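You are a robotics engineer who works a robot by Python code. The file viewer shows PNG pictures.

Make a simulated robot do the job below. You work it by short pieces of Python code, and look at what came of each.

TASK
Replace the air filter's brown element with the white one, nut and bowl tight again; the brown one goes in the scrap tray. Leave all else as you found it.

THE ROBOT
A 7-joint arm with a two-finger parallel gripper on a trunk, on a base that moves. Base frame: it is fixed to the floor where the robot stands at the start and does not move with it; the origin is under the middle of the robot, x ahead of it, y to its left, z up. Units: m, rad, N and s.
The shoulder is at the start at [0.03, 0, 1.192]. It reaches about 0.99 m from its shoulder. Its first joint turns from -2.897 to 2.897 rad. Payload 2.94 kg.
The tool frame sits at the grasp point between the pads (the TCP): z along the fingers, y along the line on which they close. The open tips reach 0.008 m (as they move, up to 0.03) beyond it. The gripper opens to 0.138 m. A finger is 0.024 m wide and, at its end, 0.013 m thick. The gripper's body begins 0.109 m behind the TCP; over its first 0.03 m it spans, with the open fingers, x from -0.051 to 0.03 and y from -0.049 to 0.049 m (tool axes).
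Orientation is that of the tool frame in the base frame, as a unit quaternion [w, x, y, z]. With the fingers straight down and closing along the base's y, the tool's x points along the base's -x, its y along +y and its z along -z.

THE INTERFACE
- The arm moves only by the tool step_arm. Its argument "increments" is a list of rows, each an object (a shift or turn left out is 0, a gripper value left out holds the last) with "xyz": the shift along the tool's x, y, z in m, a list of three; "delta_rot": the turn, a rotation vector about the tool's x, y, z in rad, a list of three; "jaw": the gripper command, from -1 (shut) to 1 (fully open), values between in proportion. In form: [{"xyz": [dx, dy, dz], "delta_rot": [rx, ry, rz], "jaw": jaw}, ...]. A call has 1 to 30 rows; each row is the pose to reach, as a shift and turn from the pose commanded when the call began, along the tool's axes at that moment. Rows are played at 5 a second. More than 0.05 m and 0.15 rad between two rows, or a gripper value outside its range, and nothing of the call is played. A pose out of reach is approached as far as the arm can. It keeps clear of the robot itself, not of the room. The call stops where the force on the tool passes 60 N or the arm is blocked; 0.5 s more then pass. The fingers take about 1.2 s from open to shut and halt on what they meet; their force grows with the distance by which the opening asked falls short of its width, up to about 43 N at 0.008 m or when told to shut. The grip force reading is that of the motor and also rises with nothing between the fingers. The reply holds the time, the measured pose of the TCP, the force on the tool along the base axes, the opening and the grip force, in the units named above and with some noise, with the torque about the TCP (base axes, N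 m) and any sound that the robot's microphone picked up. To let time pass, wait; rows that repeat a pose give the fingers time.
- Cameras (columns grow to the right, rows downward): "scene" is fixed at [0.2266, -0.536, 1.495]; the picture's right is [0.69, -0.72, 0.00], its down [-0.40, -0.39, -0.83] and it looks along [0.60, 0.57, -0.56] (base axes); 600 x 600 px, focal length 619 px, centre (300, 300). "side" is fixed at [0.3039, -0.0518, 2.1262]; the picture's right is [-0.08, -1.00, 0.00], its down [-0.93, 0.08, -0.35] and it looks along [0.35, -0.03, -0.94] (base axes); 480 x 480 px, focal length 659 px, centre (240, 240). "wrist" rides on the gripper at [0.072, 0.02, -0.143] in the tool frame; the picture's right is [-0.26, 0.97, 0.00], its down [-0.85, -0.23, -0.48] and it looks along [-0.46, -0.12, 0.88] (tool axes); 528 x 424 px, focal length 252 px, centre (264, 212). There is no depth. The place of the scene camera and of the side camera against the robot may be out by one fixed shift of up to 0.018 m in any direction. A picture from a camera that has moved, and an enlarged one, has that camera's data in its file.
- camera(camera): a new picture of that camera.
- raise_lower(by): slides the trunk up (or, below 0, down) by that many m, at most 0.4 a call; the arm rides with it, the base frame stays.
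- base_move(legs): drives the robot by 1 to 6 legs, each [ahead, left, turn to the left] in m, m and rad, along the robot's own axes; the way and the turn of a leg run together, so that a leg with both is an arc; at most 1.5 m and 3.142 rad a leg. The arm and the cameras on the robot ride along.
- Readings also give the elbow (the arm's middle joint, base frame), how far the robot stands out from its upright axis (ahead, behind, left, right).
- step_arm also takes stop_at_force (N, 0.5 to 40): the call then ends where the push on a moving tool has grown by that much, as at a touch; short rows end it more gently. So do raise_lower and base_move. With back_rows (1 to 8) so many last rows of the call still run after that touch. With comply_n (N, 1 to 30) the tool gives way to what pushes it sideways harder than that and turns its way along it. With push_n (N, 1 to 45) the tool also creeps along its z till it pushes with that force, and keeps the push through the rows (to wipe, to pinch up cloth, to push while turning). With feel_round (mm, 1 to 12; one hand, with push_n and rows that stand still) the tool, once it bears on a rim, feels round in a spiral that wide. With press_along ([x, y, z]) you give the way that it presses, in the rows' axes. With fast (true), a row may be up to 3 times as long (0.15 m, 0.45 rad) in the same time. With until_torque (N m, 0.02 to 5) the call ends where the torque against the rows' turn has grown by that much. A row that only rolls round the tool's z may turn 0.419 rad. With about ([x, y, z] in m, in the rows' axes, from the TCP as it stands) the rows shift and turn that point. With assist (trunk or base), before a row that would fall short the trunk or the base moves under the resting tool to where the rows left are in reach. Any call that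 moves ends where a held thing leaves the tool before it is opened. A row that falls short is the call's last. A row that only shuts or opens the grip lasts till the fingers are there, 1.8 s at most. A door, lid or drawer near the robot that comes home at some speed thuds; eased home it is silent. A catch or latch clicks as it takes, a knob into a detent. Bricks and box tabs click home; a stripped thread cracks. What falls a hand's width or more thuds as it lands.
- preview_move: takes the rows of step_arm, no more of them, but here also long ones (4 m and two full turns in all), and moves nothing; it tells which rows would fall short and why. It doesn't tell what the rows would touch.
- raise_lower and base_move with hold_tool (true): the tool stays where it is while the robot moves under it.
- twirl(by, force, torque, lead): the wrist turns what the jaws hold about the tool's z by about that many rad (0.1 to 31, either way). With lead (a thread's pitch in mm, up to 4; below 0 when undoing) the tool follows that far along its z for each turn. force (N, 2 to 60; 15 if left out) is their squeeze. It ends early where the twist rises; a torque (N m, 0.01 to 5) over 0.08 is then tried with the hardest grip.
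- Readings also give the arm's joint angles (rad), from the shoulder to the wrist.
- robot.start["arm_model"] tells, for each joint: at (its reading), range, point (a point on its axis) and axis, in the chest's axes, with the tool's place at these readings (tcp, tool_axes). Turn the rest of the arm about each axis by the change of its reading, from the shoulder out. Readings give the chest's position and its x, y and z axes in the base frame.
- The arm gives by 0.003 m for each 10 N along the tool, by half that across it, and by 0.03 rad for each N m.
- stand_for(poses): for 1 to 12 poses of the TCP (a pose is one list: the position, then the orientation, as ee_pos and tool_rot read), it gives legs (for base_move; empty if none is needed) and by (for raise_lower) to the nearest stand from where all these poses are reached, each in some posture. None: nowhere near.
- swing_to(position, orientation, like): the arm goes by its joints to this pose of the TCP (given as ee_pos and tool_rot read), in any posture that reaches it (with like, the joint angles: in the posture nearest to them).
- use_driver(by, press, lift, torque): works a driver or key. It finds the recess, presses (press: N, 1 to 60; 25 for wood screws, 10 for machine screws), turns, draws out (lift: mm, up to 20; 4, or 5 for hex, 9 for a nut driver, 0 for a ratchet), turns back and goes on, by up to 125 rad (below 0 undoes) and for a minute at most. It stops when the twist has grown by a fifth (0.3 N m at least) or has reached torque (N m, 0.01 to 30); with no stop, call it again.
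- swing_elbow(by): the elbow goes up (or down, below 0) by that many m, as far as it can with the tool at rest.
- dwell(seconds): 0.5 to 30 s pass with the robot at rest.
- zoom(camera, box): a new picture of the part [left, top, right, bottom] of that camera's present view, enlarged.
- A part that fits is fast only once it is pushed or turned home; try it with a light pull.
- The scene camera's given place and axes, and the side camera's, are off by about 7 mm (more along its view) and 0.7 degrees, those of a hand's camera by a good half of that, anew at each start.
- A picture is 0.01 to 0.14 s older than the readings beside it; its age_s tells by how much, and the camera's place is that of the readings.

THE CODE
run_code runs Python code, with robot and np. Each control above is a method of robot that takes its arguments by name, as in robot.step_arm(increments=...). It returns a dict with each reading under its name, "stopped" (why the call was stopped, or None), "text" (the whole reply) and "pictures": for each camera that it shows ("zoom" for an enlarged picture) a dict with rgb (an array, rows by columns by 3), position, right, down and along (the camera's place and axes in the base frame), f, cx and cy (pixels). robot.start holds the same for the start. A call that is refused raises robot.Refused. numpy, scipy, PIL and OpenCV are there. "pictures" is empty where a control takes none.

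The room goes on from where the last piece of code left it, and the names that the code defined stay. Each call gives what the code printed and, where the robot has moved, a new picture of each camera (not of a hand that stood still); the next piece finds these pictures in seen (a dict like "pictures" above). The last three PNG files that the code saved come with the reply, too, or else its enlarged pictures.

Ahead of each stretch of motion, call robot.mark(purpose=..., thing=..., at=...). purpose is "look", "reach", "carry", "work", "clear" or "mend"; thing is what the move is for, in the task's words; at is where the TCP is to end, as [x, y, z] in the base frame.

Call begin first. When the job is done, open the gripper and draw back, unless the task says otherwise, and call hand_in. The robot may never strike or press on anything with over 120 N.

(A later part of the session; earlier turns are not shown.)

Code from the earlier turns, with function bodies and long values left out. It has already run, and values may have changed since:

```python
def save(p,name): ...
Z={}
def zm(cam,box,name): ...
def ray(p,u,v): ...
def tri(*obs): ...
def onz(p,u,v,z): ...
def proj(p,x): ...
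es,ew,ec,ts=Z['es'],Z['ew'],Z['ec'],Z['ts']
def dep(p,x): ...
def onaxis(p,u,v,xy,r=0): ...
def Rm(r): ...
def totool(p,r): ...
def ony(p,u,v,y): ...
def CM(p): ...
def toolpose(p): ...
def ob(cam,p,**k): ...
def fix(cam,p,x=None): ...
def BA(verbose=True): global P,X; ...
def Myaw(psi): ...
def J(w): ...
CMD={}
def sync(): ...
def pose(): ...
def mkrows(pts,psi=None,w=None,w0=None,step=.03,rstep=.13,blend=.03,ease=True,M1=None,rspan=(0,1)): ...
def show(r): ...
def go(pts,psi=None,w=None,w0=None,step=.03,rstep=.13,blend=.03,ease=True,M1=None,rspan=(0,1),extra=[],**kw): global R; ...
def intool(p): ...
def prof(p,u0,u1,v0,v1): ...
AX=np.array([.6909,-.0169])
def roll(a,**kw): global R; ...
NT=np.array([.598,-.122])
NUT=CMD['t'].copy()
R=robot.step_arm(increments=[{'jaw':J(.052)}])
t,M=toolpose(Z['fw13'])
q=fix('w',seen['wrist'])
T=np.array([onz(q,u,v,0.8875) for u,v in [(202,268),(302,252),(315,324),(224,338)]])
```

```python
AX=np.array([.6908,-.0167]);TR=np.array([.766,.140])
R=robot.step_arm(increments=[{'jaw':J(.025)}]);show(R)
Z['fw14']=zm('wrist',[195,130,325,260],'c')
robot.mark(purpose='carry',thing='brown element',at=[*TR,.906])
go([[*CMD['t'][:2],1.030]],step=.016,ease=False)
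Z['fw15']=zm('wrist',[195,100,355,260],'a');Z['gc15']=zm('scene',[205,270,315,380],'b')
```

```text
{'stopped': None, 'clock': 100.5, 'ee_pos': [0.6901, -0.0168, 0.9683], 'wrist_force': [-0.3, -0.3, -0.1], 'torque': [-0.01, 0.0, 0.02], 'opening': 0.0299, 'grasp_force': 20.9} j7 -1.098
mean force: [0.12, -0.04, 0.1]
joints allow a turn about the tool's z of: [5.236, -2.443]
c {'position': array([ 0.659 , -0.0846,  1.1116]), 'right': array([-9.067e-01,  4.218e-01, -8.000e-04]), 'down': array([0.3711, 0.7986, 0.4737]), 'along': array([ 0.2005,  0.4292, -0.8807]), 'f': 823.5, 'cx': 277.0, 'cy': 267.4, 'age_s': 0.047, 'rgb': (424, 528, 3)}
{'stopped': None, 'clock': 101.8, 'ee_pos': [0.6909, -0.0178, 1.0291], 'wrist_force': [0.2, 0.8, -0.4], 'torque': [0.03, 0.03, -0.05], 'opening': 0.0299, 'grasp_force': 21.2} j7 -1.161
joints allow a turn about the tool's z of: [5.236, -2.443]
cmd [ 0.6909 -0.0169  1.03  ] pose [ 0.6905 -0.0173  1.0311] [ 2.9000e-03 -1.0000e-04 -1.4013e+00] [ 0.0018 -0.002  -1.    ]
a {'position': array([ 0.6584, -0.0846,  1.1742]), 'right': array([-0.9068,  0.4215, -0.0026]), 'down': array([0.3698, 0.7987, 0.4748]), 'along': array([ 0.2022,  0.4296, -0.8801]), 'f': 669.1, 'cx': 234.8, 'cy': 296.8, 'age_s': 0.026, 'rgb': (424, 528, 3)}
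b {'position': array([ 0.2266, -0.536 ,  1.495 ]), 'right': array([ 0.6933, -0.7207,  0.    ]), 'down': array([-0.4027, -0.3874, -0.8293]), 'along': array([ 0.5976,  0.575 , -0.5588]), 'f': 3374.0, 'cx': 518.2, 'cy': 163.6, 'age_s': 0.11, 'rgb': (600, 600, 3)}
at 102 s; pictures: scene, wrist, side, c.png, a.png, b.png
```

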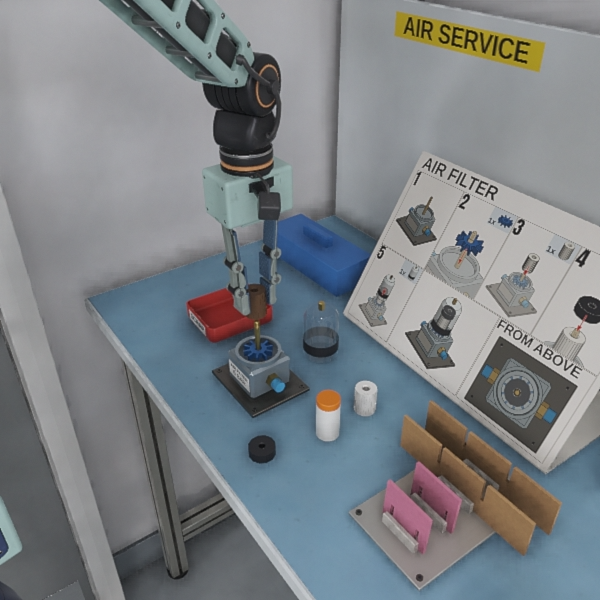

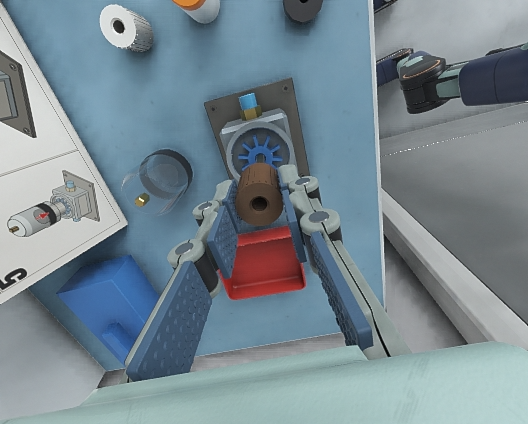

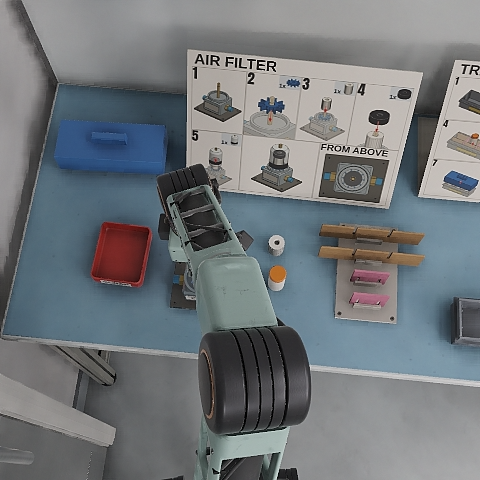

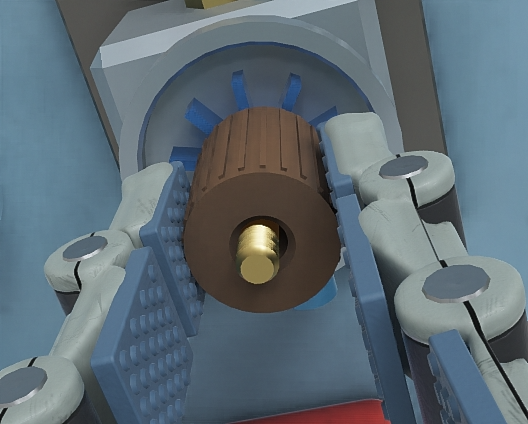

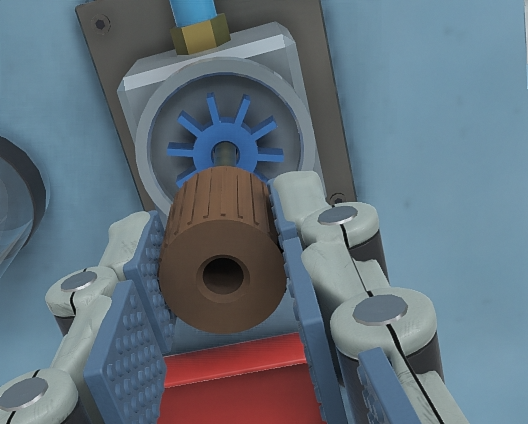

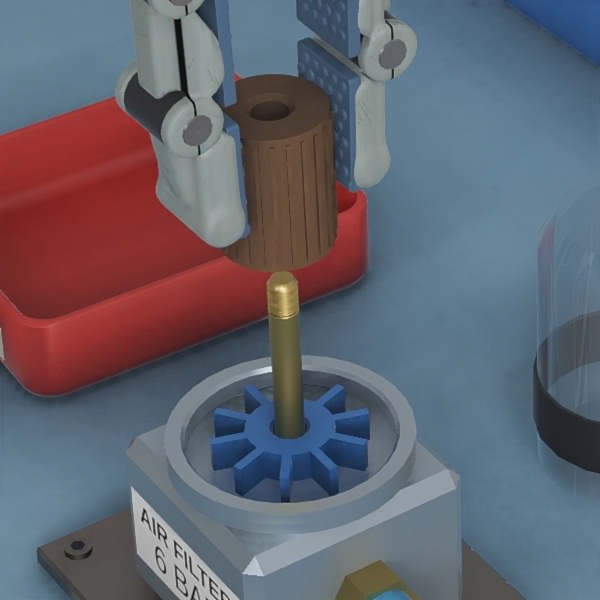

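```python
Z['ew15']=zm('wrist',[85,0,165,80],'c')
go([[*TR,1.03],[*TR,.918]],step=.04,blend=.06)
go([[*TR,.898]],step=.004,ease=False,stop_at_force=3)
zm('scene',[180,255,280,355],'b');
```

```text
c {'position': array([ 0.6584, -0.0846,  1.1742]), 'right': array([-0.9068,  0.4215, -0.0026]), 'down': array([0.3698, 0.7987, 0.4748]), 'along': array([ 0.2022,  0.4296, -0.8801]), 'f': 1338.2, 'cx': 1000.7, 'cy': 1123.6, 'age_s': 0.026, 'rgb': (424, 528, 3)}
{'stopped': None, 'clock': 103.9, 'ee_pos': [0.7663, 0.1397, 0.9184], 'wrist_force': [-0.2, 0.6, 0.3], 'torque': [0.03, 0.02, 0.01], 'opening': 0.0299, 'grasp_force': 20.8} j7 -0.819
joints allow a turn about the tool's z of: [4.712, -2.618]
cmd [0.766 0.14  0.918] pose [0.7662 0.1396 0.9196] [ 0.     -0.0042 -1.4012] [ 0.003   0.0025 -1.    ]
{'stopped': "stopped in row 5: the force on the tool changed by as much as was asked; the commanded pose now lies on the row's line, as far along as the tool got", 'clock': 105.4, 'ee_pos': [0.7653, 0.1399, 0.9061], 'wrist_force': [0.7, 0.5, 0.8], 'torque': [0.0, 0.01, -0.01], 'opening': 0.0299, 'grasp_force': 21.1} j7 -0.812
joints allow a turn about the tool's z of: [4.712, -2.618]
stopped in row 5: the force on the tool changed by as much as was asked; the commanded pose now lies on the row's line, as far along as the tool got
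cmd [0.7659 0.1407 0.9077] pose [0.7659 0.1407 0.9077] [ 8.000e-04 -5.800e-03 -1.401e+00] [ 0.0046  0.0029 -1.    ]
b {'position': array([ 0.2266, -0.536 ,  1.495 ]), 'right': array([ 0.6933, -0.7207,  0.    ]), 'down': array([-0.4027, -0.3874, -0.8293]), 'along': array([ 0.5976,  0.575 , -0.5588]), 'f': 3711.4, 'cx': 720.0, 'cy': 270.0, 'age_s': 0.103, 'rgb': (600, 600, 3)}
at 105 s; pictures: scene, wrist, side, c.png, b.png
```

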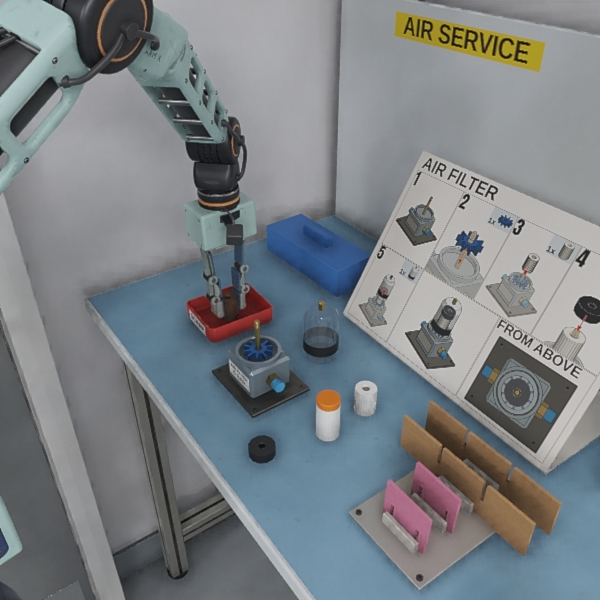

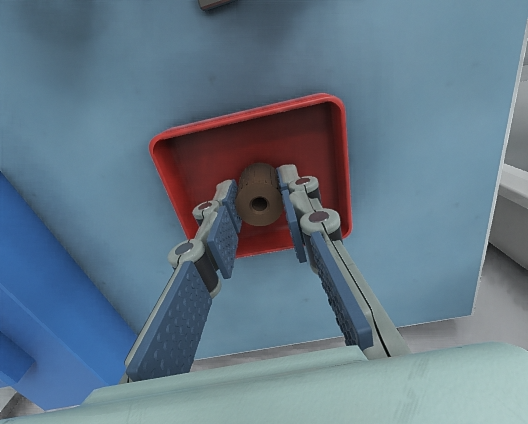

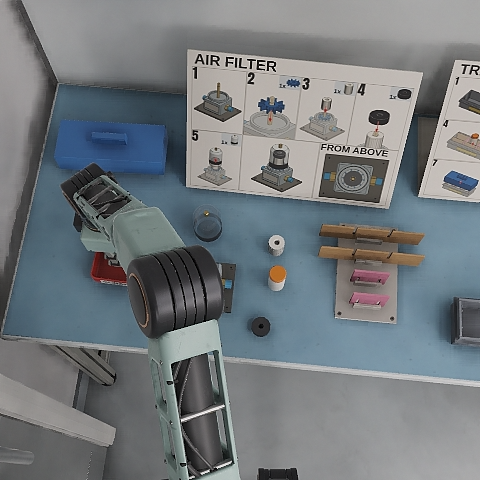

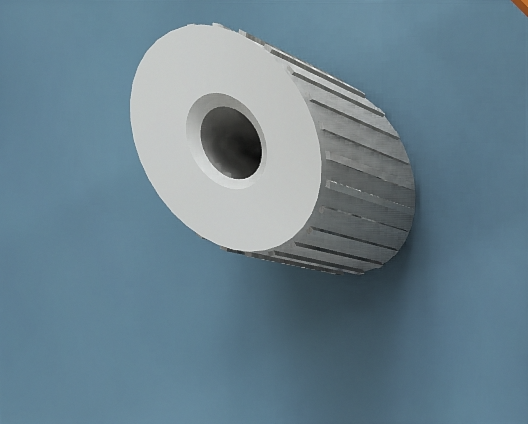

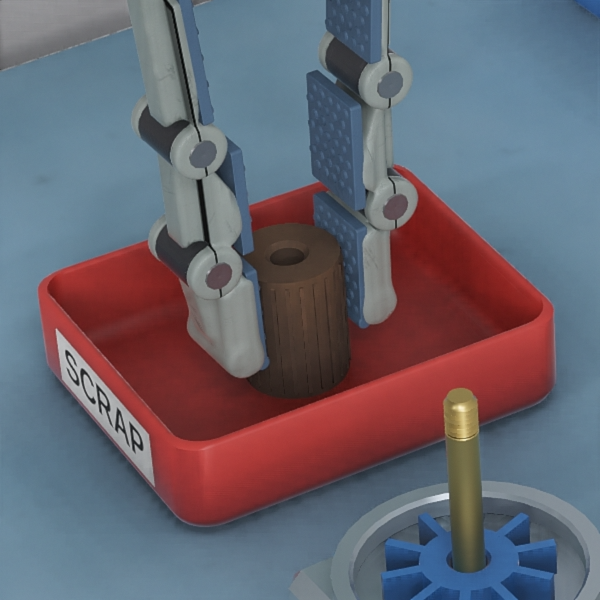

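```python
ob('w',Z['ew15'],el=(227,141));s=BA(False);EL=P['el'][:2].copy();print(P['el'])
robot.mark(purpose='clear',thing='brown element',at=[*CMD['t']])
R=robot.step_arm(increments=[{'jaw':J(.046)}]);show(R)
CMD['M']=Myaw(-1.4);CMD['t']=np.array([*TR,.907])
robot.mark(purpose='reach',thing='white element',at=[*EL,.903])
go([[*TR,1.03],[*EL,1.03],[*EL,.942]],psi=-.8,w=.048,w0=.046,step=.04,blend=.055,rspan=(.2,.9))
Z['fw16']=zm('wrist',[195,110,325,240],'a');Z['gc16']=zm('scene',[310,325,420,435],'b')
```

```text
[ 0.75553449 -0.16833369  0.89712857]
{'stopped': None, 'clock': 106.0, 'ee_pos': [0.7652, 0.1398, 0.906], 'wrist_force': [-0.7, 0.7, -0.4], 'torque': [-0.01, 0.01, -0.02], 'opening': 0.0461, 'grasp_force': 0.0} j7 -0.812
mean force: [0.13, 0.06, 0.43]
joints allow a turn about the tool's z of: [4.712, -2.618]
{'stopped': None, 'clock': 109.8, 'ee_pos': [0.7549, -0.1683, 0.9425], 'wrist_force': [-0.7, -0.5, -0.3], 'torque': [-0.04, -0.02, 0.0], 'opening': 0.0461, 'grasp_force': 0.1} j7 -0.906
joints allow a turn about the tool's z of: [4.712, -2.618]
cmd [ 0.7555 -0.1683  0.942 ] pose [ 0.7548 -0.1689  0.9423] [ 0.0009 -0.0044 -0.7969] [ 4.3e-03  8.0e-04 -1.0e+00]
a {'position': array([ 0.6896, -0.2065,  1.085 ]), 'right': array([-0.5066,  0.8621, -0.0016]), 'down': array([0.7563, 0.4453, 0.4793]), 'along': array([ 0.4139,  0.2416, -0.8776]), 'f': 823.5, 'cx': 277.0, 'cy': 332.7, 'age_s': 0.037, 'rgb': (424, 528, 3)}
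b {'position': array([ 0.2266, -0.536 ,  1.495 ]), 'right': array([ 0.6933, -0.7207,  0.    ]), 'down': array([-0.4027, -0.3874, -0.8293]), 'along': array([ 0.5976,  0.575 , -0.5588]), 'f': 3374.0, 'cx': -54.5, 'cy': -136.4, 'age_s': 0.087, 'rgb': (600, 600, 3)}
at 110 s; pictures: scene, wrist, side, a.png, b.png
```

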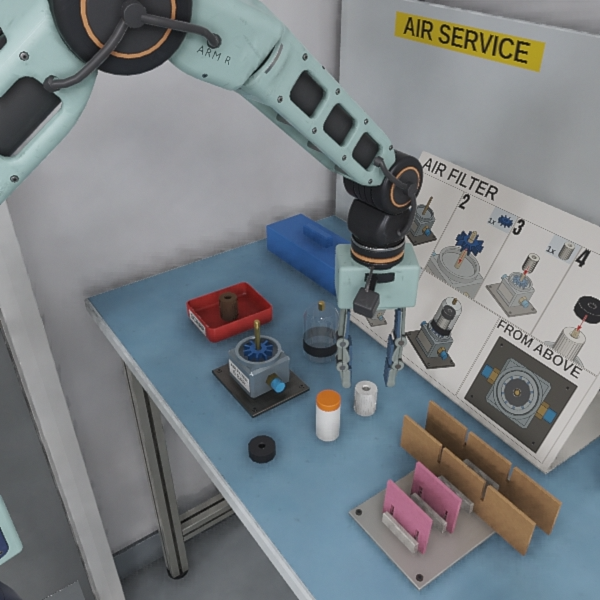

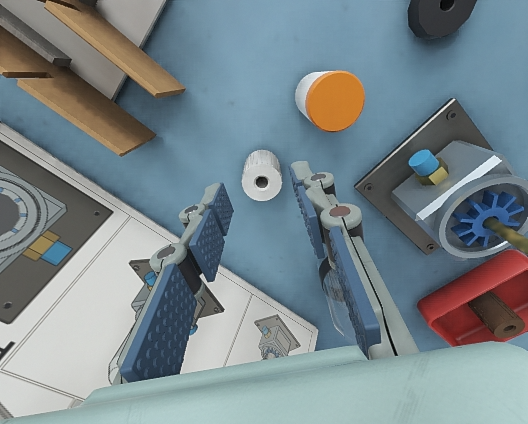

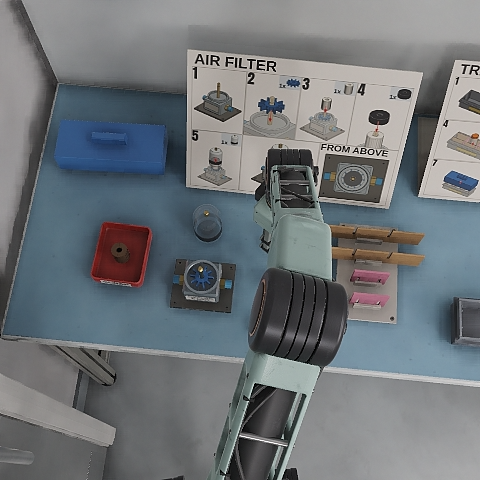

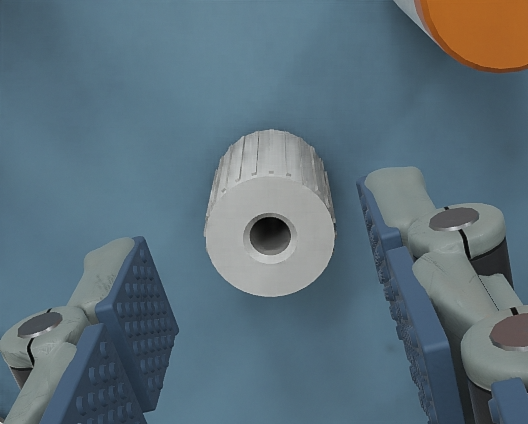

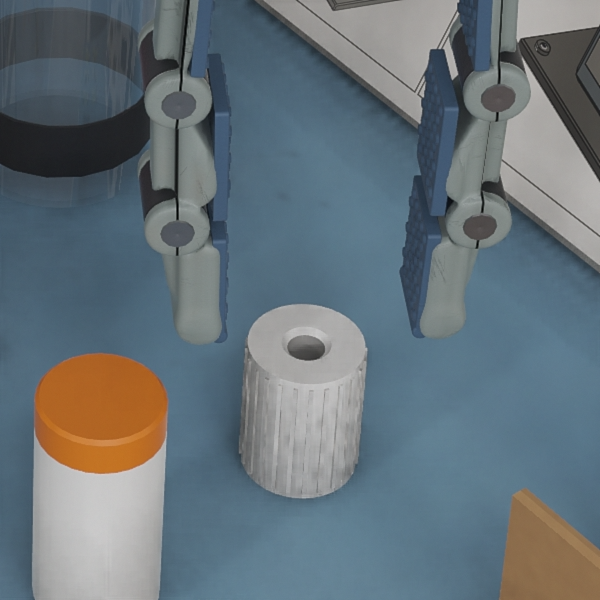

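```python
q=intool(Z['fw16']);t,M=toolpose(Z['fw16']);o=onz(q,270.3,238,t[2]-.8975);print(o)
tgt=CMD['t']+CMD['M']@[o[0]*.7,o[1]*.7,0];tgt[2]=.9035
go([tgt],w=.040,w0=.047,step=.018)
R=robot.step_arm(increments=[{'jaw':J(.024)}]);show(R);print(pose())
Z['fw17']=zm('wrist',[195,130,325,260],'a');Z['gc17']=zm('scene',[310,325,420,435],'b')
```

```text
[-0.00167681  0.00156181  0.04480894]
{'stopped': None, 'clock': 110.7, 'ee_pos': [0.7552, -0.1675, 0.9047], 'wrist_force': [-0.6, 0.2, -0.1], 'torque': [0.01, 0.0, 0.0], 'opening': 0.0398, 'grasp_force': 0.0} j7 -0.89
joints allow a turn about the tool's z of: [4.712, -2.618]
cmd [ 0.7556 -0.1667  0.9035] pose [ 0.7561 -0.1671  0.9029] [ 7.000e-04 -4.400e-03 -7.989e-01] [ 0.0042  0.001  -1.    ]
{'stopped': None, 'clock': 111.8, 'ee_pos': [0.7551, -0.1674, 0.9048], 'wrist_force': [0.3, -1.6, 0.1], 'torque': [0.01, 0.02, 0.0], 'opening': 0.03, 'grasp_force': 25.3} j7 -0.888
mean force: [0.24, 0.02, 0.23]
joints allow a turn about the tool's z of: [4.712, -2.618]
(array([ 0.7559, -0.167 ,  0.903 ]), array([ 0.0011, -0.0046, -0.799 ]), array([ 4.6e-03,  7.0e-04, -1.0e+00]))
a {'position': array([ 0.6907, -0.2048,  1.0457]), 'right': array([-0.5084,  0.8611, -0.0018]), 'down': array([0.7552, 0.447 , 0.4794]), 'along': array([ 0.4137,  0.2424, -0.8775]), 'f': 823.5, 'cx': 277.0, 'cy': 267.4, 'age_s': 0.048, 'rgb': (424, 528, 3)}
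b {'position': array([ 0.2266, -0.536 ,  1.495 ]), 'right': array([ 0.6933, -0.7207,  0.    ]), 'down': array([-0.4027, -0.3874, -0.8293]), 'along': array([ 0.5976,  0.575 , -0.5588]), 'f': 3374.0, 'cx': -54.5, 'cy': -136.4, 'age_s': 0.065, 'rgb': (600, 600, 3)}
at 112 s; pictures: scene, wrist, side, a.png, b.png
```

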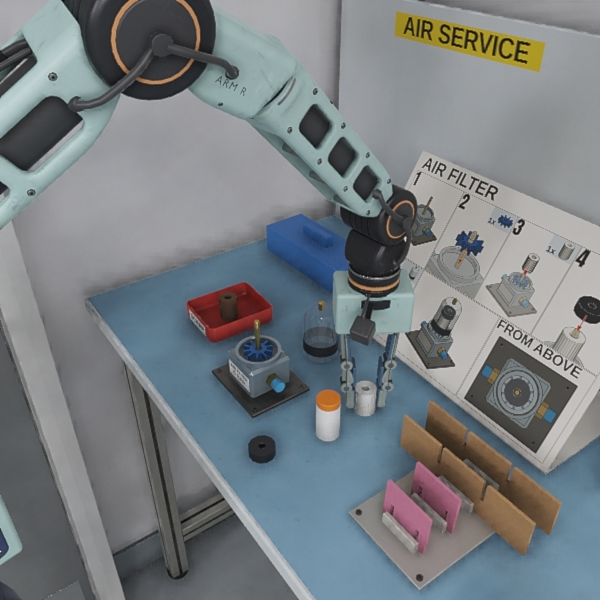

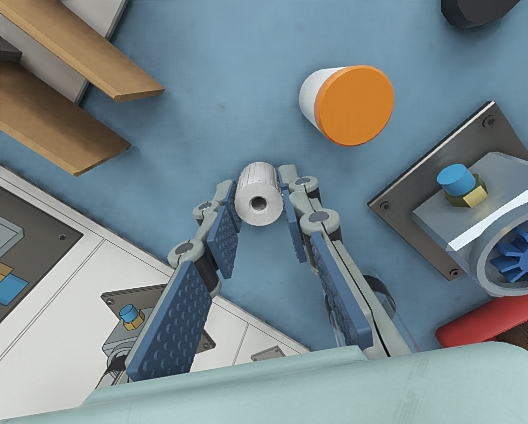

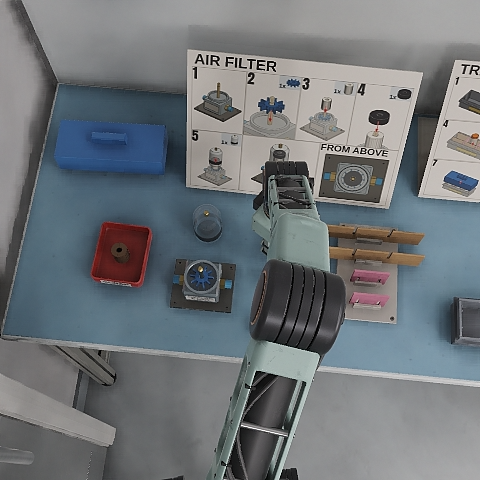

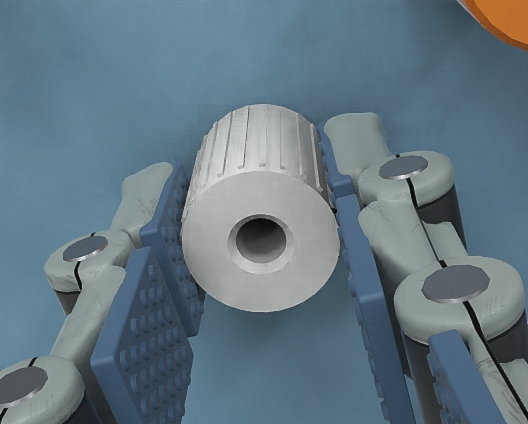

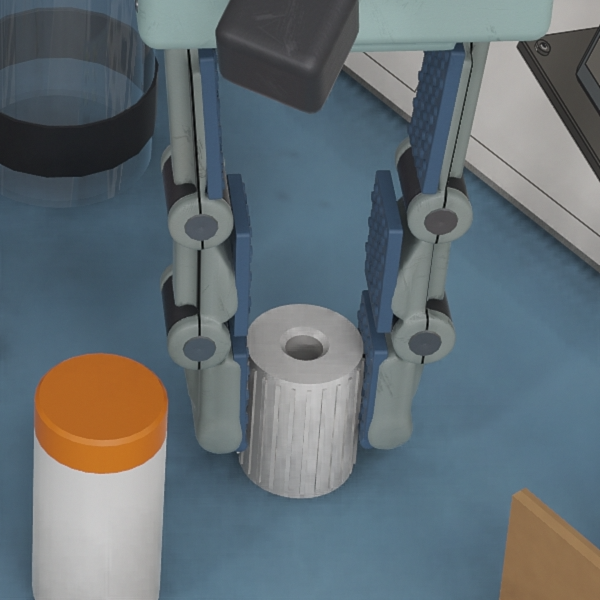

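```python
robot.mark(purpose='carry',thing='white element',at=[*AX,.968])
go([[*CMD['t'][:2],1.05],[*AX,1.05],[*AX,1.027]],psi=-1.4,step=.035,blend=.05,rspan=(.3,.95))
Z['fw18']=zm('wrist',[195,100,355,260],'a');Z['gc18']=zm('scene',[205,270,315,380],'b')
```

```text
{'stopped': None, 'clock': 114.6, 'ee_pos': [0.6903, -0.0162, 1.0264], 'wrist_force': [0.8, 0.2, 0.8], 'torque': [-0.01, 0.02, 0.01], 'opening': 0.03, 'grasp_force': 25.5} j7 -1.168
joints allow a turn about the tool's z of: [5.236, -2.443]
cmd [ 0.6908 -0.0167  1.027 ] pose [ 0.6899 -0.0162  1.0259] [-7.1000e-03  1.2000e-03 -1.4011e+00] [-0.005   0.0042 -1.    ]
a {'position': array([ 0.6588, -0.0844,  1.1688]), 'right': array([-0.9067,  0.4216,  0.0062]), 'down': array([0.3732, 0.7956, 0.4772]), 'along': array([ 0.1962,  0.435 , -0.8788]), 'f': 669.1, 'cx': 234.8, 'cy': 296.8, 'age_s': 0.04, 'rgb': (424, 528, 3)}
b {'position': array([ 0.2266, -0.536 ,  1.495 ]), 'right': array([ 0.6933, -0.7207,  0.    ]), 'down': array([-0.4027, -0.3874, -0.8293]), 'along': array([ 0.5976,  0.575 , -0.5588]), 'f': 3374.0, 'cx': 518.2, 'cy': 163.6, 'age_s': 0.057, 'rgb': (600, 600, 3)}
at 115 s; pictures: scene, wrist, side, a.png, b.png
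```

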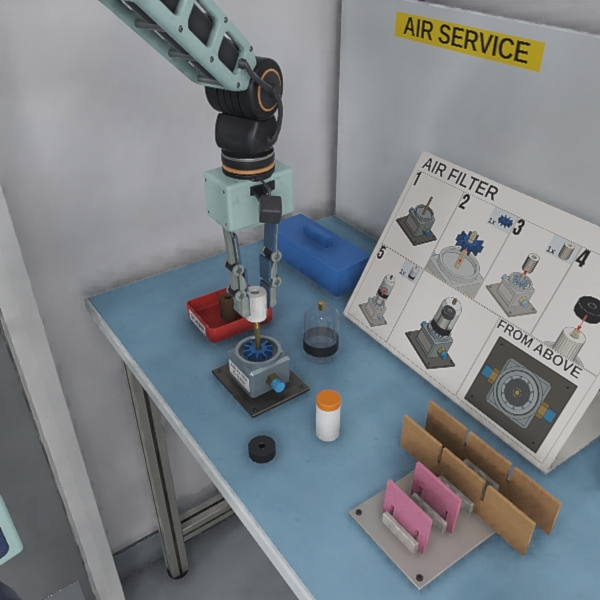

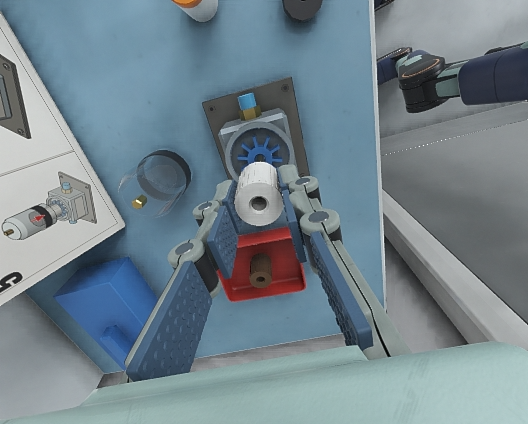

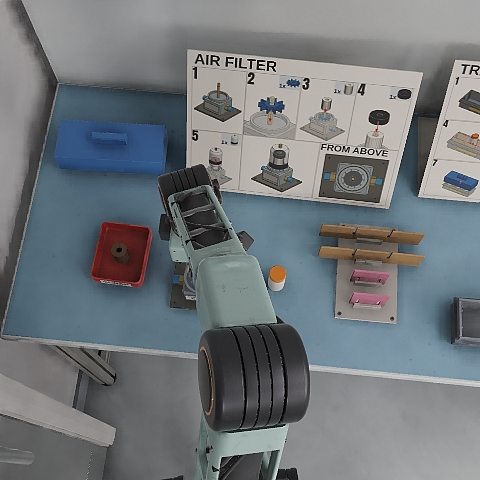

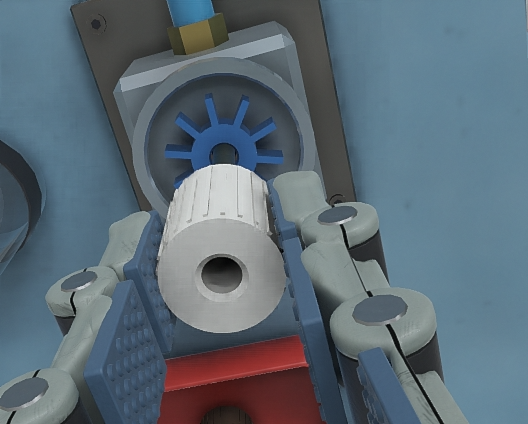

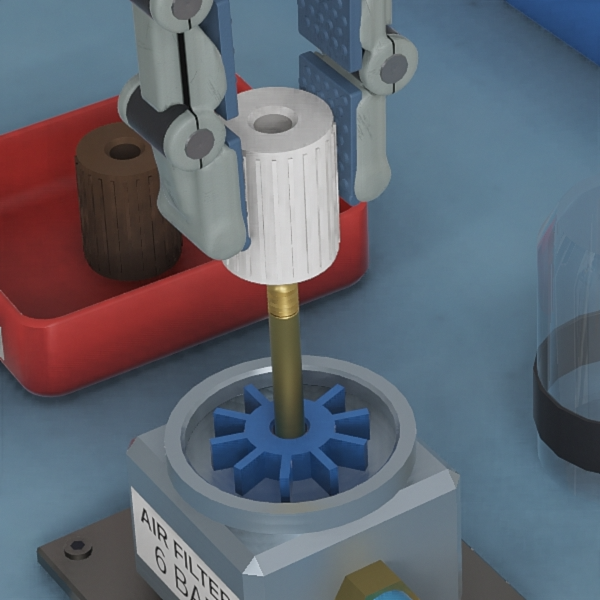

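```python
go([[*AX,.962]],step=.005,ease=False,stop_at_force=5)
Z['fw19']=zm('wrist',[195,130,325,260],'a');Z['gc19']=zm('scene',[210,290,310,390],'b')
```

```text
{'stopped': "stopped in row 13: the force on the tool changed by as much as was asked; the commanded pose now lies on the row's line, as far along as the tool got", 'clock': 117.9, 'ee_pos': [0.6904, -0.0182, 0.9676], 'wrist_force': [-0.9, 0.1, 0.3], 'torque': [-0.01, 0.0, 0.01], 'opening': 0.03, 'grasp_force': 24.7} j7 -1.114
joints allow a turn about the tool's z of: [5.236, -2.443]
stopped in row 13: the force on the tool changed by as much as was asked; the commanded pose now lies on the row's line, as far along as the tool got
cmd [ 0.69   -0.0174  0.9683] pose [ 0.69   -0.0174  0.9683] [-3.9000e-03  8.0000e-04 -1.3999e+00] [-0.0029  0.0022 -1.    ]
a {'position': array([ 0.6585, -0.0853,  1.1112]), 'right': array([-0.9063,  0.4227,  0.0034]), 'down': array([0.3732, 0.7961, 0.4764]), 'along': array([ 0.1986,  0.433 , -0.8792]), 'f': 823.5, 'cx': 277.0, 'cy': 267.4, 'age_s': 0.024, 'rgb': (424, 528, 3)}
b {'position': array([ 0.2266, -0.536 ,  1.495 ]), 'right': array([ 0.6933, -0.7207,  0.    ]), 'down': array([-0.4027, -0.3874, -0.8293]), 'along': array([ 0.5976,  0.575 , -0.5588]), 'f': 3711.4, 'cx': 540.0, 'cy': 60.0, 'age_s': 0.108, 'rgb': (600, 600, 3)}
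at 118 s; pictures: scene, wrist, side, a.png, b.png
```

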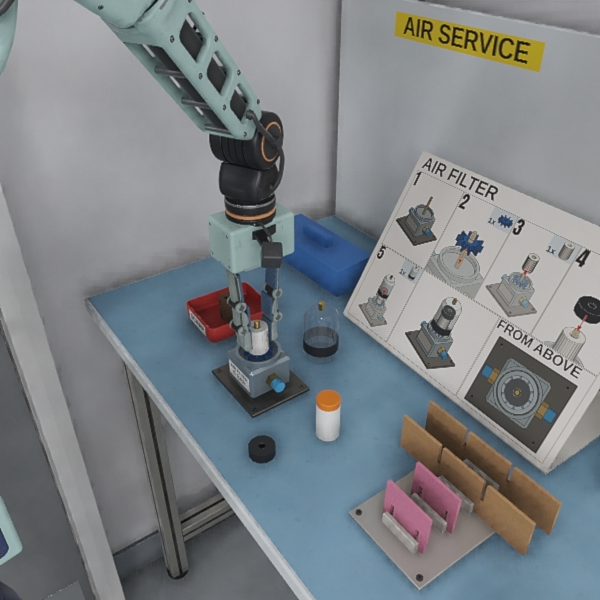

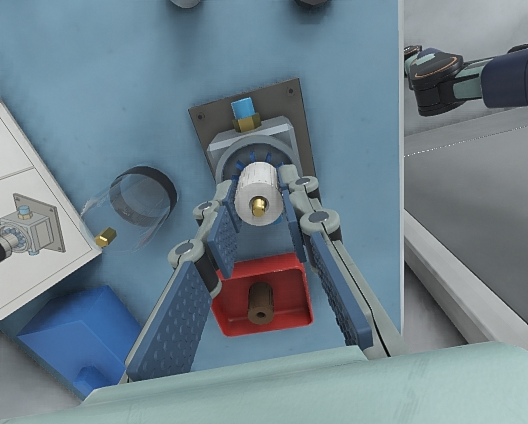

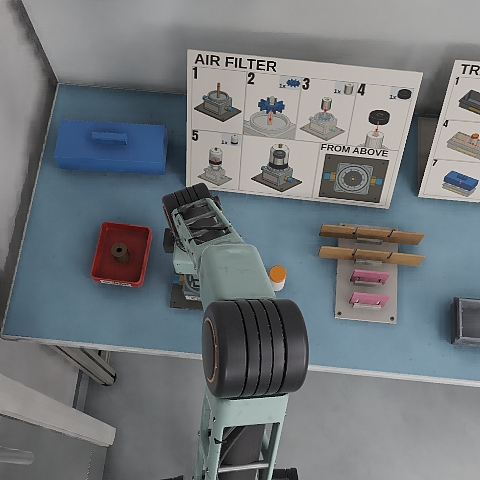

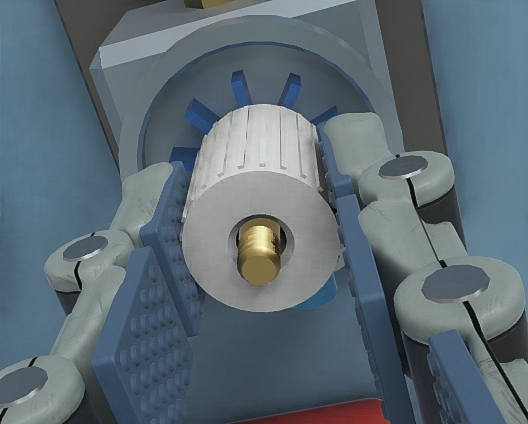

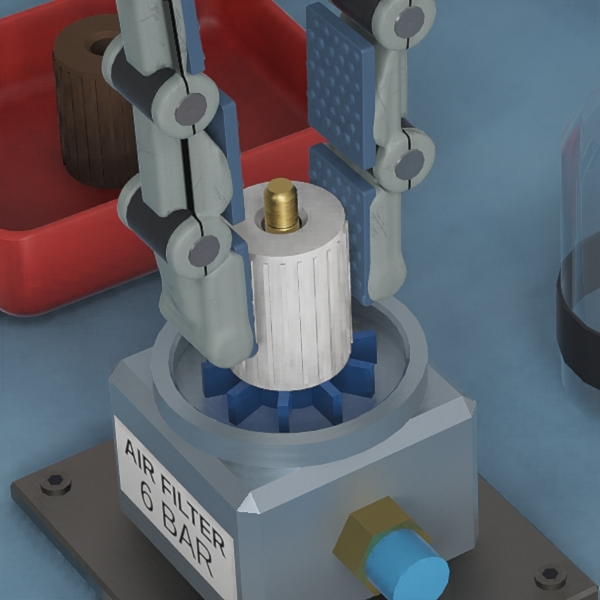

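```python
robot.mark(purpose='clear',thing='white element',at=[*CMD['t']])
R=robot.step_arm(increments=[{'jaw':J(.050)}]);show(R)
CMD['M']=Myaw(-1.4);CMD['t']=np.array([*AX,.968])
robot.mark(purpose='reach',thing='nut',at=[*NUT])
go([[*AX,1.035],[*NUT[:2],1.035],[*NUT[:2],.8915]],step=.033,blend=.03)
Z['fw20']=zm('wrist',[195,130,325,260],'a');zm('scene',[215,375,315,475],'c');
```

```text
{'stopped': None, 'clock': 118.4, 'ee_pos': [0.6903, -0.0182, 0.9675], 'wrist_force': [0.3, -0.9, -0.5], 'torque': [-0.02, 0.02, -0.01], 'opening': 0.0501, 'grasp_force': 0.2} j7 -1.114
mean force: [-0.41, -0.43, -0.01]
joints allow a turn about the tool's z of: [5.236, -2.443]
{'stopped': None, 'clock': 121.7, 'ee_pos': [0.5979, -0.1223, 0.8908], 'wrist_force': [-0.2, -0.6, -0.5], 'torque': [0.01, -0.01, -0.02], 'opening': 0.0501, 'grasp_force': 0.1} j7 -1.312
joints allow a turn about the tool's z of: [5.76, -2.269]
cmd [ 0.5983 -0.1219  0.8915] pose [ 0.5985 -0.1221  0.8921] [-2.1000e-03 -1.0000e-03 -1.3991e+00] [-6.0e-04  2.1e-03 -1.0e+00]
a {'position': array([ 0.5666, -0.1899,  1.035 ]), 'right': array([-0.9059,  0.4235,  0.0013]), 'down': array([0.3727, 0.7959, 0.4771]), 'along': array([ 0.2011,  0.4327, -0.8788]), 'f': 823.5, 'cx': 277.0, 'cy': 267.4, 'age_s': 0.037, 'rgb': (424, 528, 3)}
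c {'position': array([ 0.2266, -0.536 ,  1.495 ]), 'right': array([ 0.6933, -0.7207,  0.    ]), 'down': array([-0.4027, -0.3874, -0.8293]), 'along': array([ 0.5976,  0.575 , -0.5588]), 'f': 3711.4, 'cx': 510.0, 'cy': -450.0, 'age_s': 0.087, 'rgb': (600, 600, 3)}
at 122 s; pictures: scene, wrist, side, a.png, c.png
```

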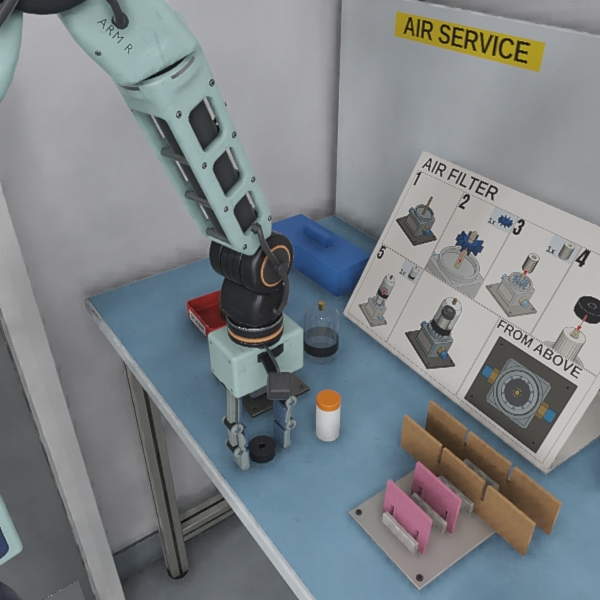

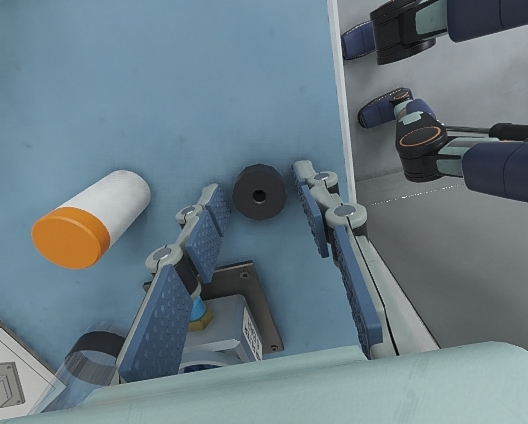

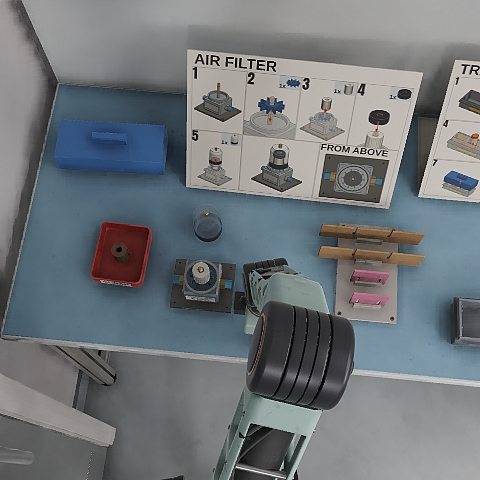

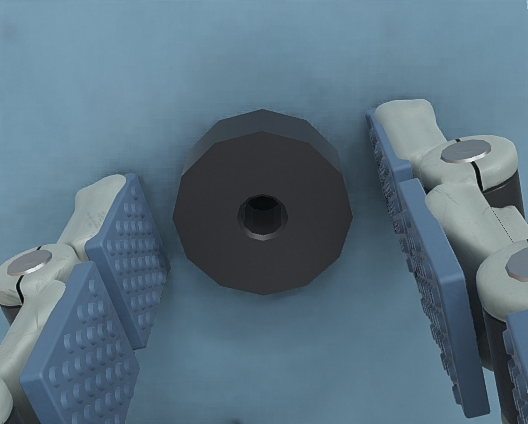

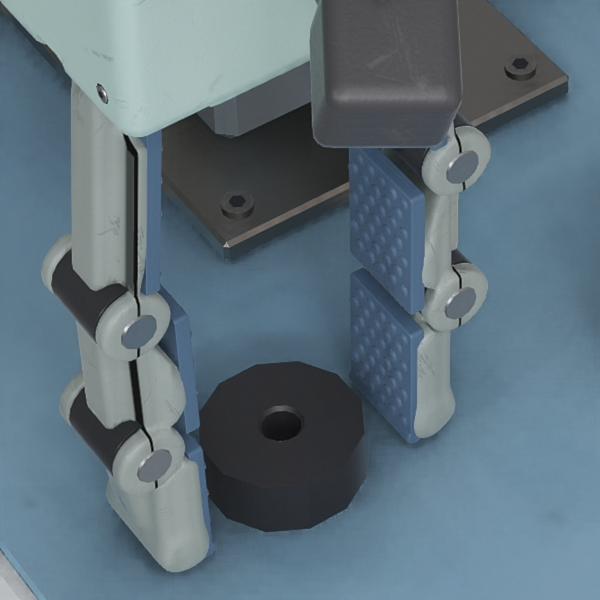

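```python
R=robot.step_arm(increments=[{'jaw':J(.029)}]);show(R)
robot.mark(purpose='carry',thing='nut',at=[*AX,1.0])
go([[*NUT[:2],1.04],[*AX,1.04],[*AX,1.014]],step=.035,blend=.04)
Z['fw21']=zm('wrist',[195,115,325,245],'a');Z['gc21']=zm('scene',[210,290,310,390],'b')
```

```text
{'stopped': None, 'clock': 122.7, 'ee_pos': [0.5979, -0.1224, 0.8908], 'wrist_force': [-0.5, -0.7, 0.2], 'torque': [-0.02, -0.01, 0.0], 'opening': 0.0354, 'grasp_force': 29.8} j7 -1.311
mean force: [-0.1, -0.11, -0.2]
joints allow a turn about the tool's z of: [5.76, -2.269]
{'stopped': None, 'clock': 125.6, 'ee_pos': [0.6903, -0.0176, 1.0149], 'wrist_force': [0.3, 0.4, -0.1], 'torque': [0.0, 0.01, 0.01], 'opening': 0.0354, 'grasp_force': 26.6} j7 -1.159
joints allow a turn about the tool's z of: [5.236, -2.443]
cmd [ 0.6908 -0.0167  1.014 ] pose [ 0.6915 -0.0168  1.0146] [-2.0000e-04 -7.0000e-04 -1.3997e+00] [ 4.e-04  6.e-04 -1.e+00]
a {'position': array([ 0.6595, -0.0844,  1.1576]), 'right': array([-9.062e-01,  4.229e-01, -2.000e-04]), 'down': array([0.3718, 0.7969, 0.4763]), 'along': array([ 0.2016,  0.4315, -0.8793]), 'f': 823.5, 'cx': 277.0, 'cy': 316.4, 'age_s': 0.026, 'rgb': (424, 528, 3)}
b {'position': array([ 0.2266, -0.536 ,  1.495 ]), 'right': array([ 0.6933, -0.7207,  0.    ]), 'down': array([-0.4027, -0.3874, -0.8293]), 'along': array([ 0.5976,  0.575 , -0.5588]), 'f': 3711.4, 'cx': 540.0, 'cy': 60.0, 'age_s': 0.109, 'rgb': (600, 600, 3)}
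at 126 s; pictures: scene, wrist, side, a.png, b.png
```

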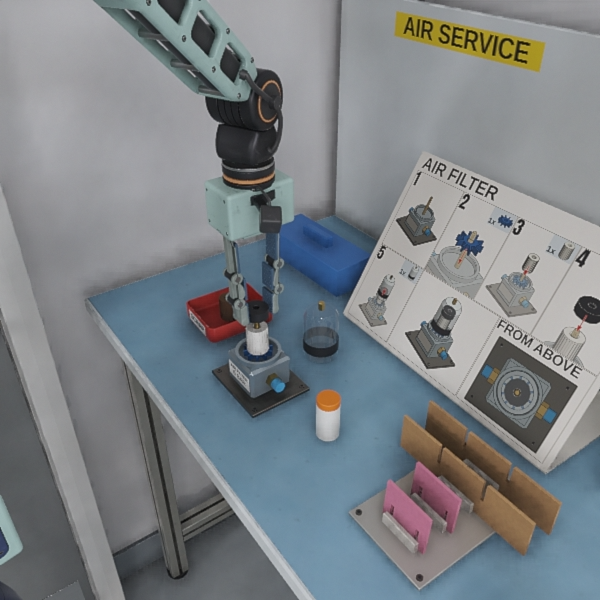

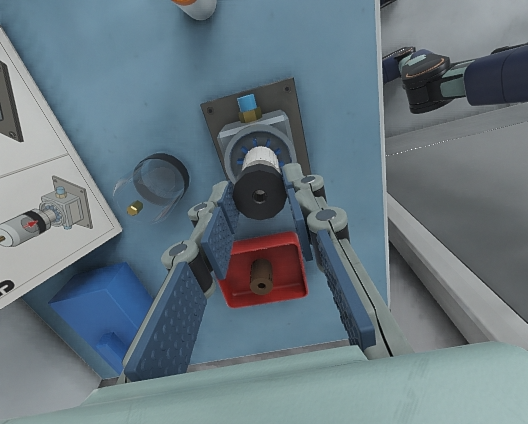

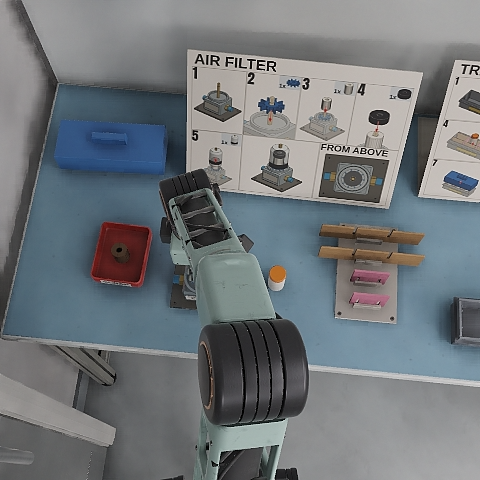

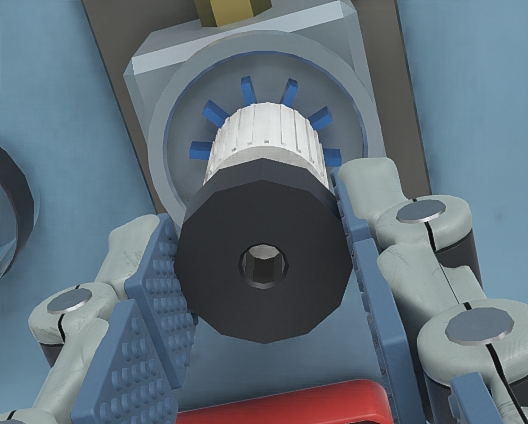

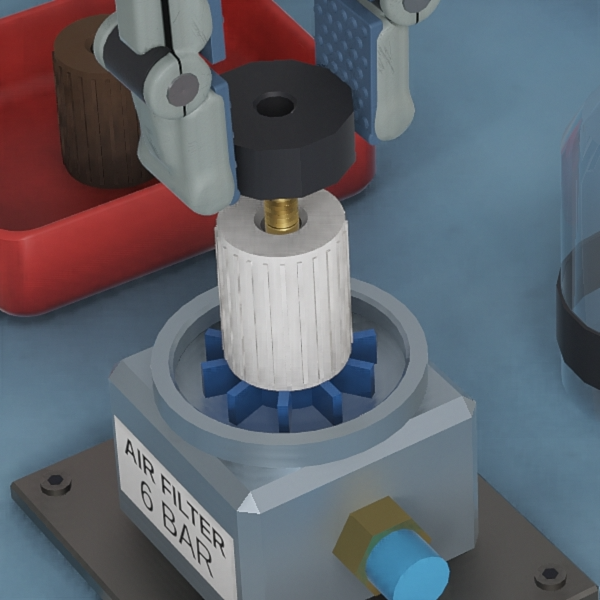

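```python
go([[*AX,.994]],step=.003,ease=False,stop_at_force=4)
Z['fw22']=zm('wrist',[195,130,325,260],'a');Z['gc22']=zm('scene',[210,290,310,390],'b')
```

```text
{'stopped': "stopped in row 7: the force on the tool changed by as much as was asked; the commanded pose now lies on the row's line, as far along as the tool got", 'clock': 127.4, 'ee_pos': [0.69, -0.0171, 0.9992], 'wrist_force': [0.6, 1.1, 0.8], 'torque': [0.01, -0.04, -0.03], 'opening': 0.0354, 'grasp_force': 26.2} j7 -1.145
joints allow a turn about the tool's z of: [5.236, -2.443]
stopped in row 7: the force on the tool changed by as much as was asked; the commanded pose now lies on the row's line, as far along as the tool got
cmd [ 0.6917 -0.0171  0.9986] pose [ 0.6917 -0.0171  0.9986] [-9.0000e-04 -2.6000e-03 -1.4015e+00] [ 0.0013  0.0022 -1.    ]
a {'position': array([ 0.6597, -0.085 ,  1.1414]), 'right': array([-9.070e-01,  4.213e-01, -4.000e-04]), 'down': array([0.3699, 0.7967, 0.4779]), 'along': array([ 0.2016,  0.4333, -0.8784]), 'f': 823.5, 'cx': 277.0, 'cy': 267.4, 'age_s': 0.047, 'rgb': (424, 528, 3)}
b {'position': array([ 0.2266, -0.536 ,  1.495 ]), 'right': array([ 0.6933, -0.7207,  0.    ]), 'down': array([-0.4027, -0.3874, -0.8293]), 'along': array([ 0.5976,  0.575 , -0.5588]), 'f': 3711.4, 'cx': 540.0, 'cy': 60.0, 'age_s': 0.097, 'rgb': (600, 600, 3)}
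at 127 s; pictures: scene, wrist, side, a.png, b.png
```

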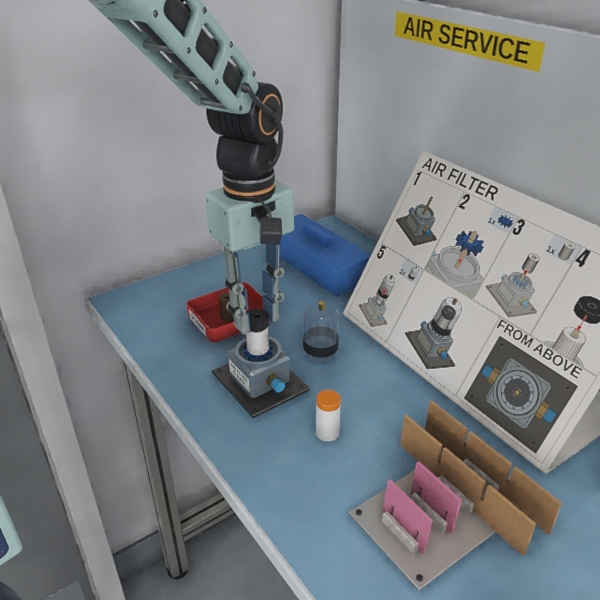

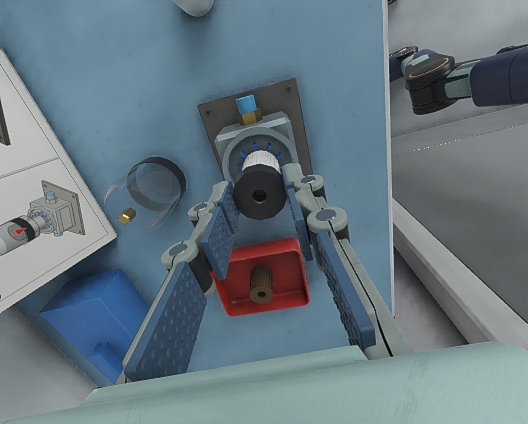

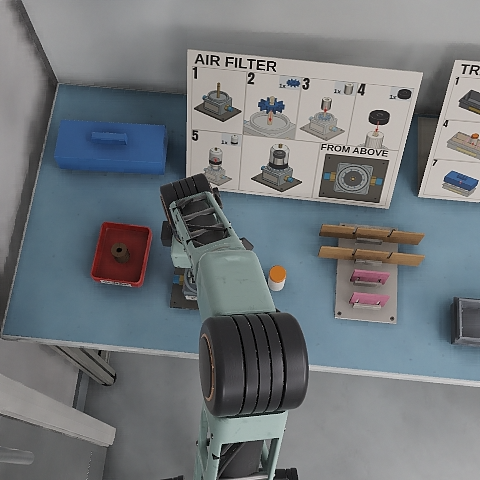

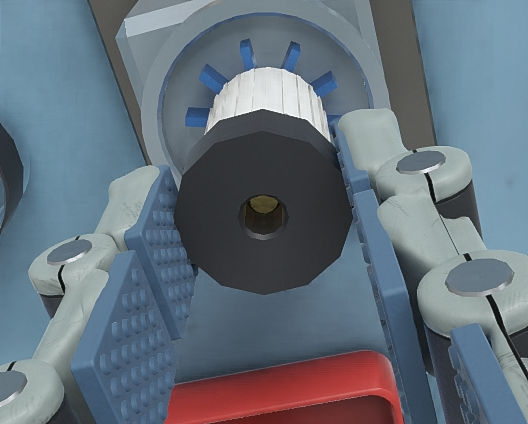

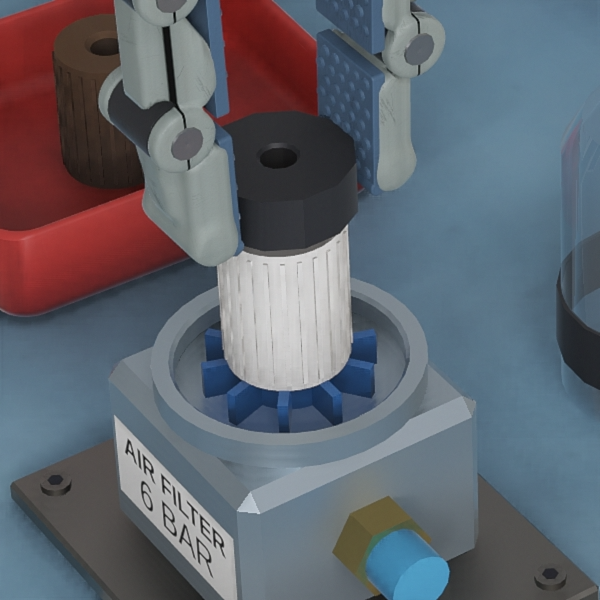

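```python
robot.mark(purpose='work',thing='nut',at=[*AX,.9955])
R=robot.twirl(by=24,force=15,torque=0.3,lead=1.25);show(R);print(pose(),R['joint angles'])
Z['fw23']=zm('wrist',[195,130,325,260],'a');Z['gc23']=zm('scene',[210,290,310,390],'b')
```

```text
{'stopped': 'the twist at the wrist rose to the torque asked for', 'clock': 170.1, 'ee_pos': [0.6902, -0.0172, 0.9941], 'wrist_force': [0.5, 0.1, -0.6], 'torque': [-0.03, 0.0, 0.0], 'opening': 0.0537, 'grasp_force': 0.0} j7 0.864
mean force: [0.03, 0.03, 0.02]
fingers rolled: 18.85
strokes: 8
stopped: the twist at the wrist rose to the torque asked for
(array([ 0.6909, -0.0165,  0.9945]), array([ 8.000e-04, -2.000e-04,  9.902e-01]), array([-2.e-04, -7.e-04, -1.e+00])) [-0.178, 0.482, -0.222, 1.904, 0.147, 0.773, 0.864]
a {'position': array([0.6682, 0.0548, 1.1375]), 'right': array([ 9.508e-01,  3.099e-01, -5.000e-04]), 'down': array([ 0.2727, -0.8359,  0.4762]), 'along': array([ 0.1471, -0.453 , -0.8793]), 'f': 823.5, 'cx': 277.0, 'cy': 267.4, 'age_s': 0.027, 'rgb': (424, 528, 3)}
b {'position': array([ 0.2266, -0.536 ,  1.495 ]), 'right': array([ 0.6933, -0.7207,  0.    ]), 'down': array([-0.4027, -0.3874, -0.8293]), 'along': array([ 0.5976,  0.575 , -0.5588]), 'f': 3711.4, 'cx': 540.0, 'cy': 60.0, 'age_s': 0.077, 'rgb': (600, 600, 3)}
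at 170 s; pictures: scene, wrist, side, a.png, b.png
```

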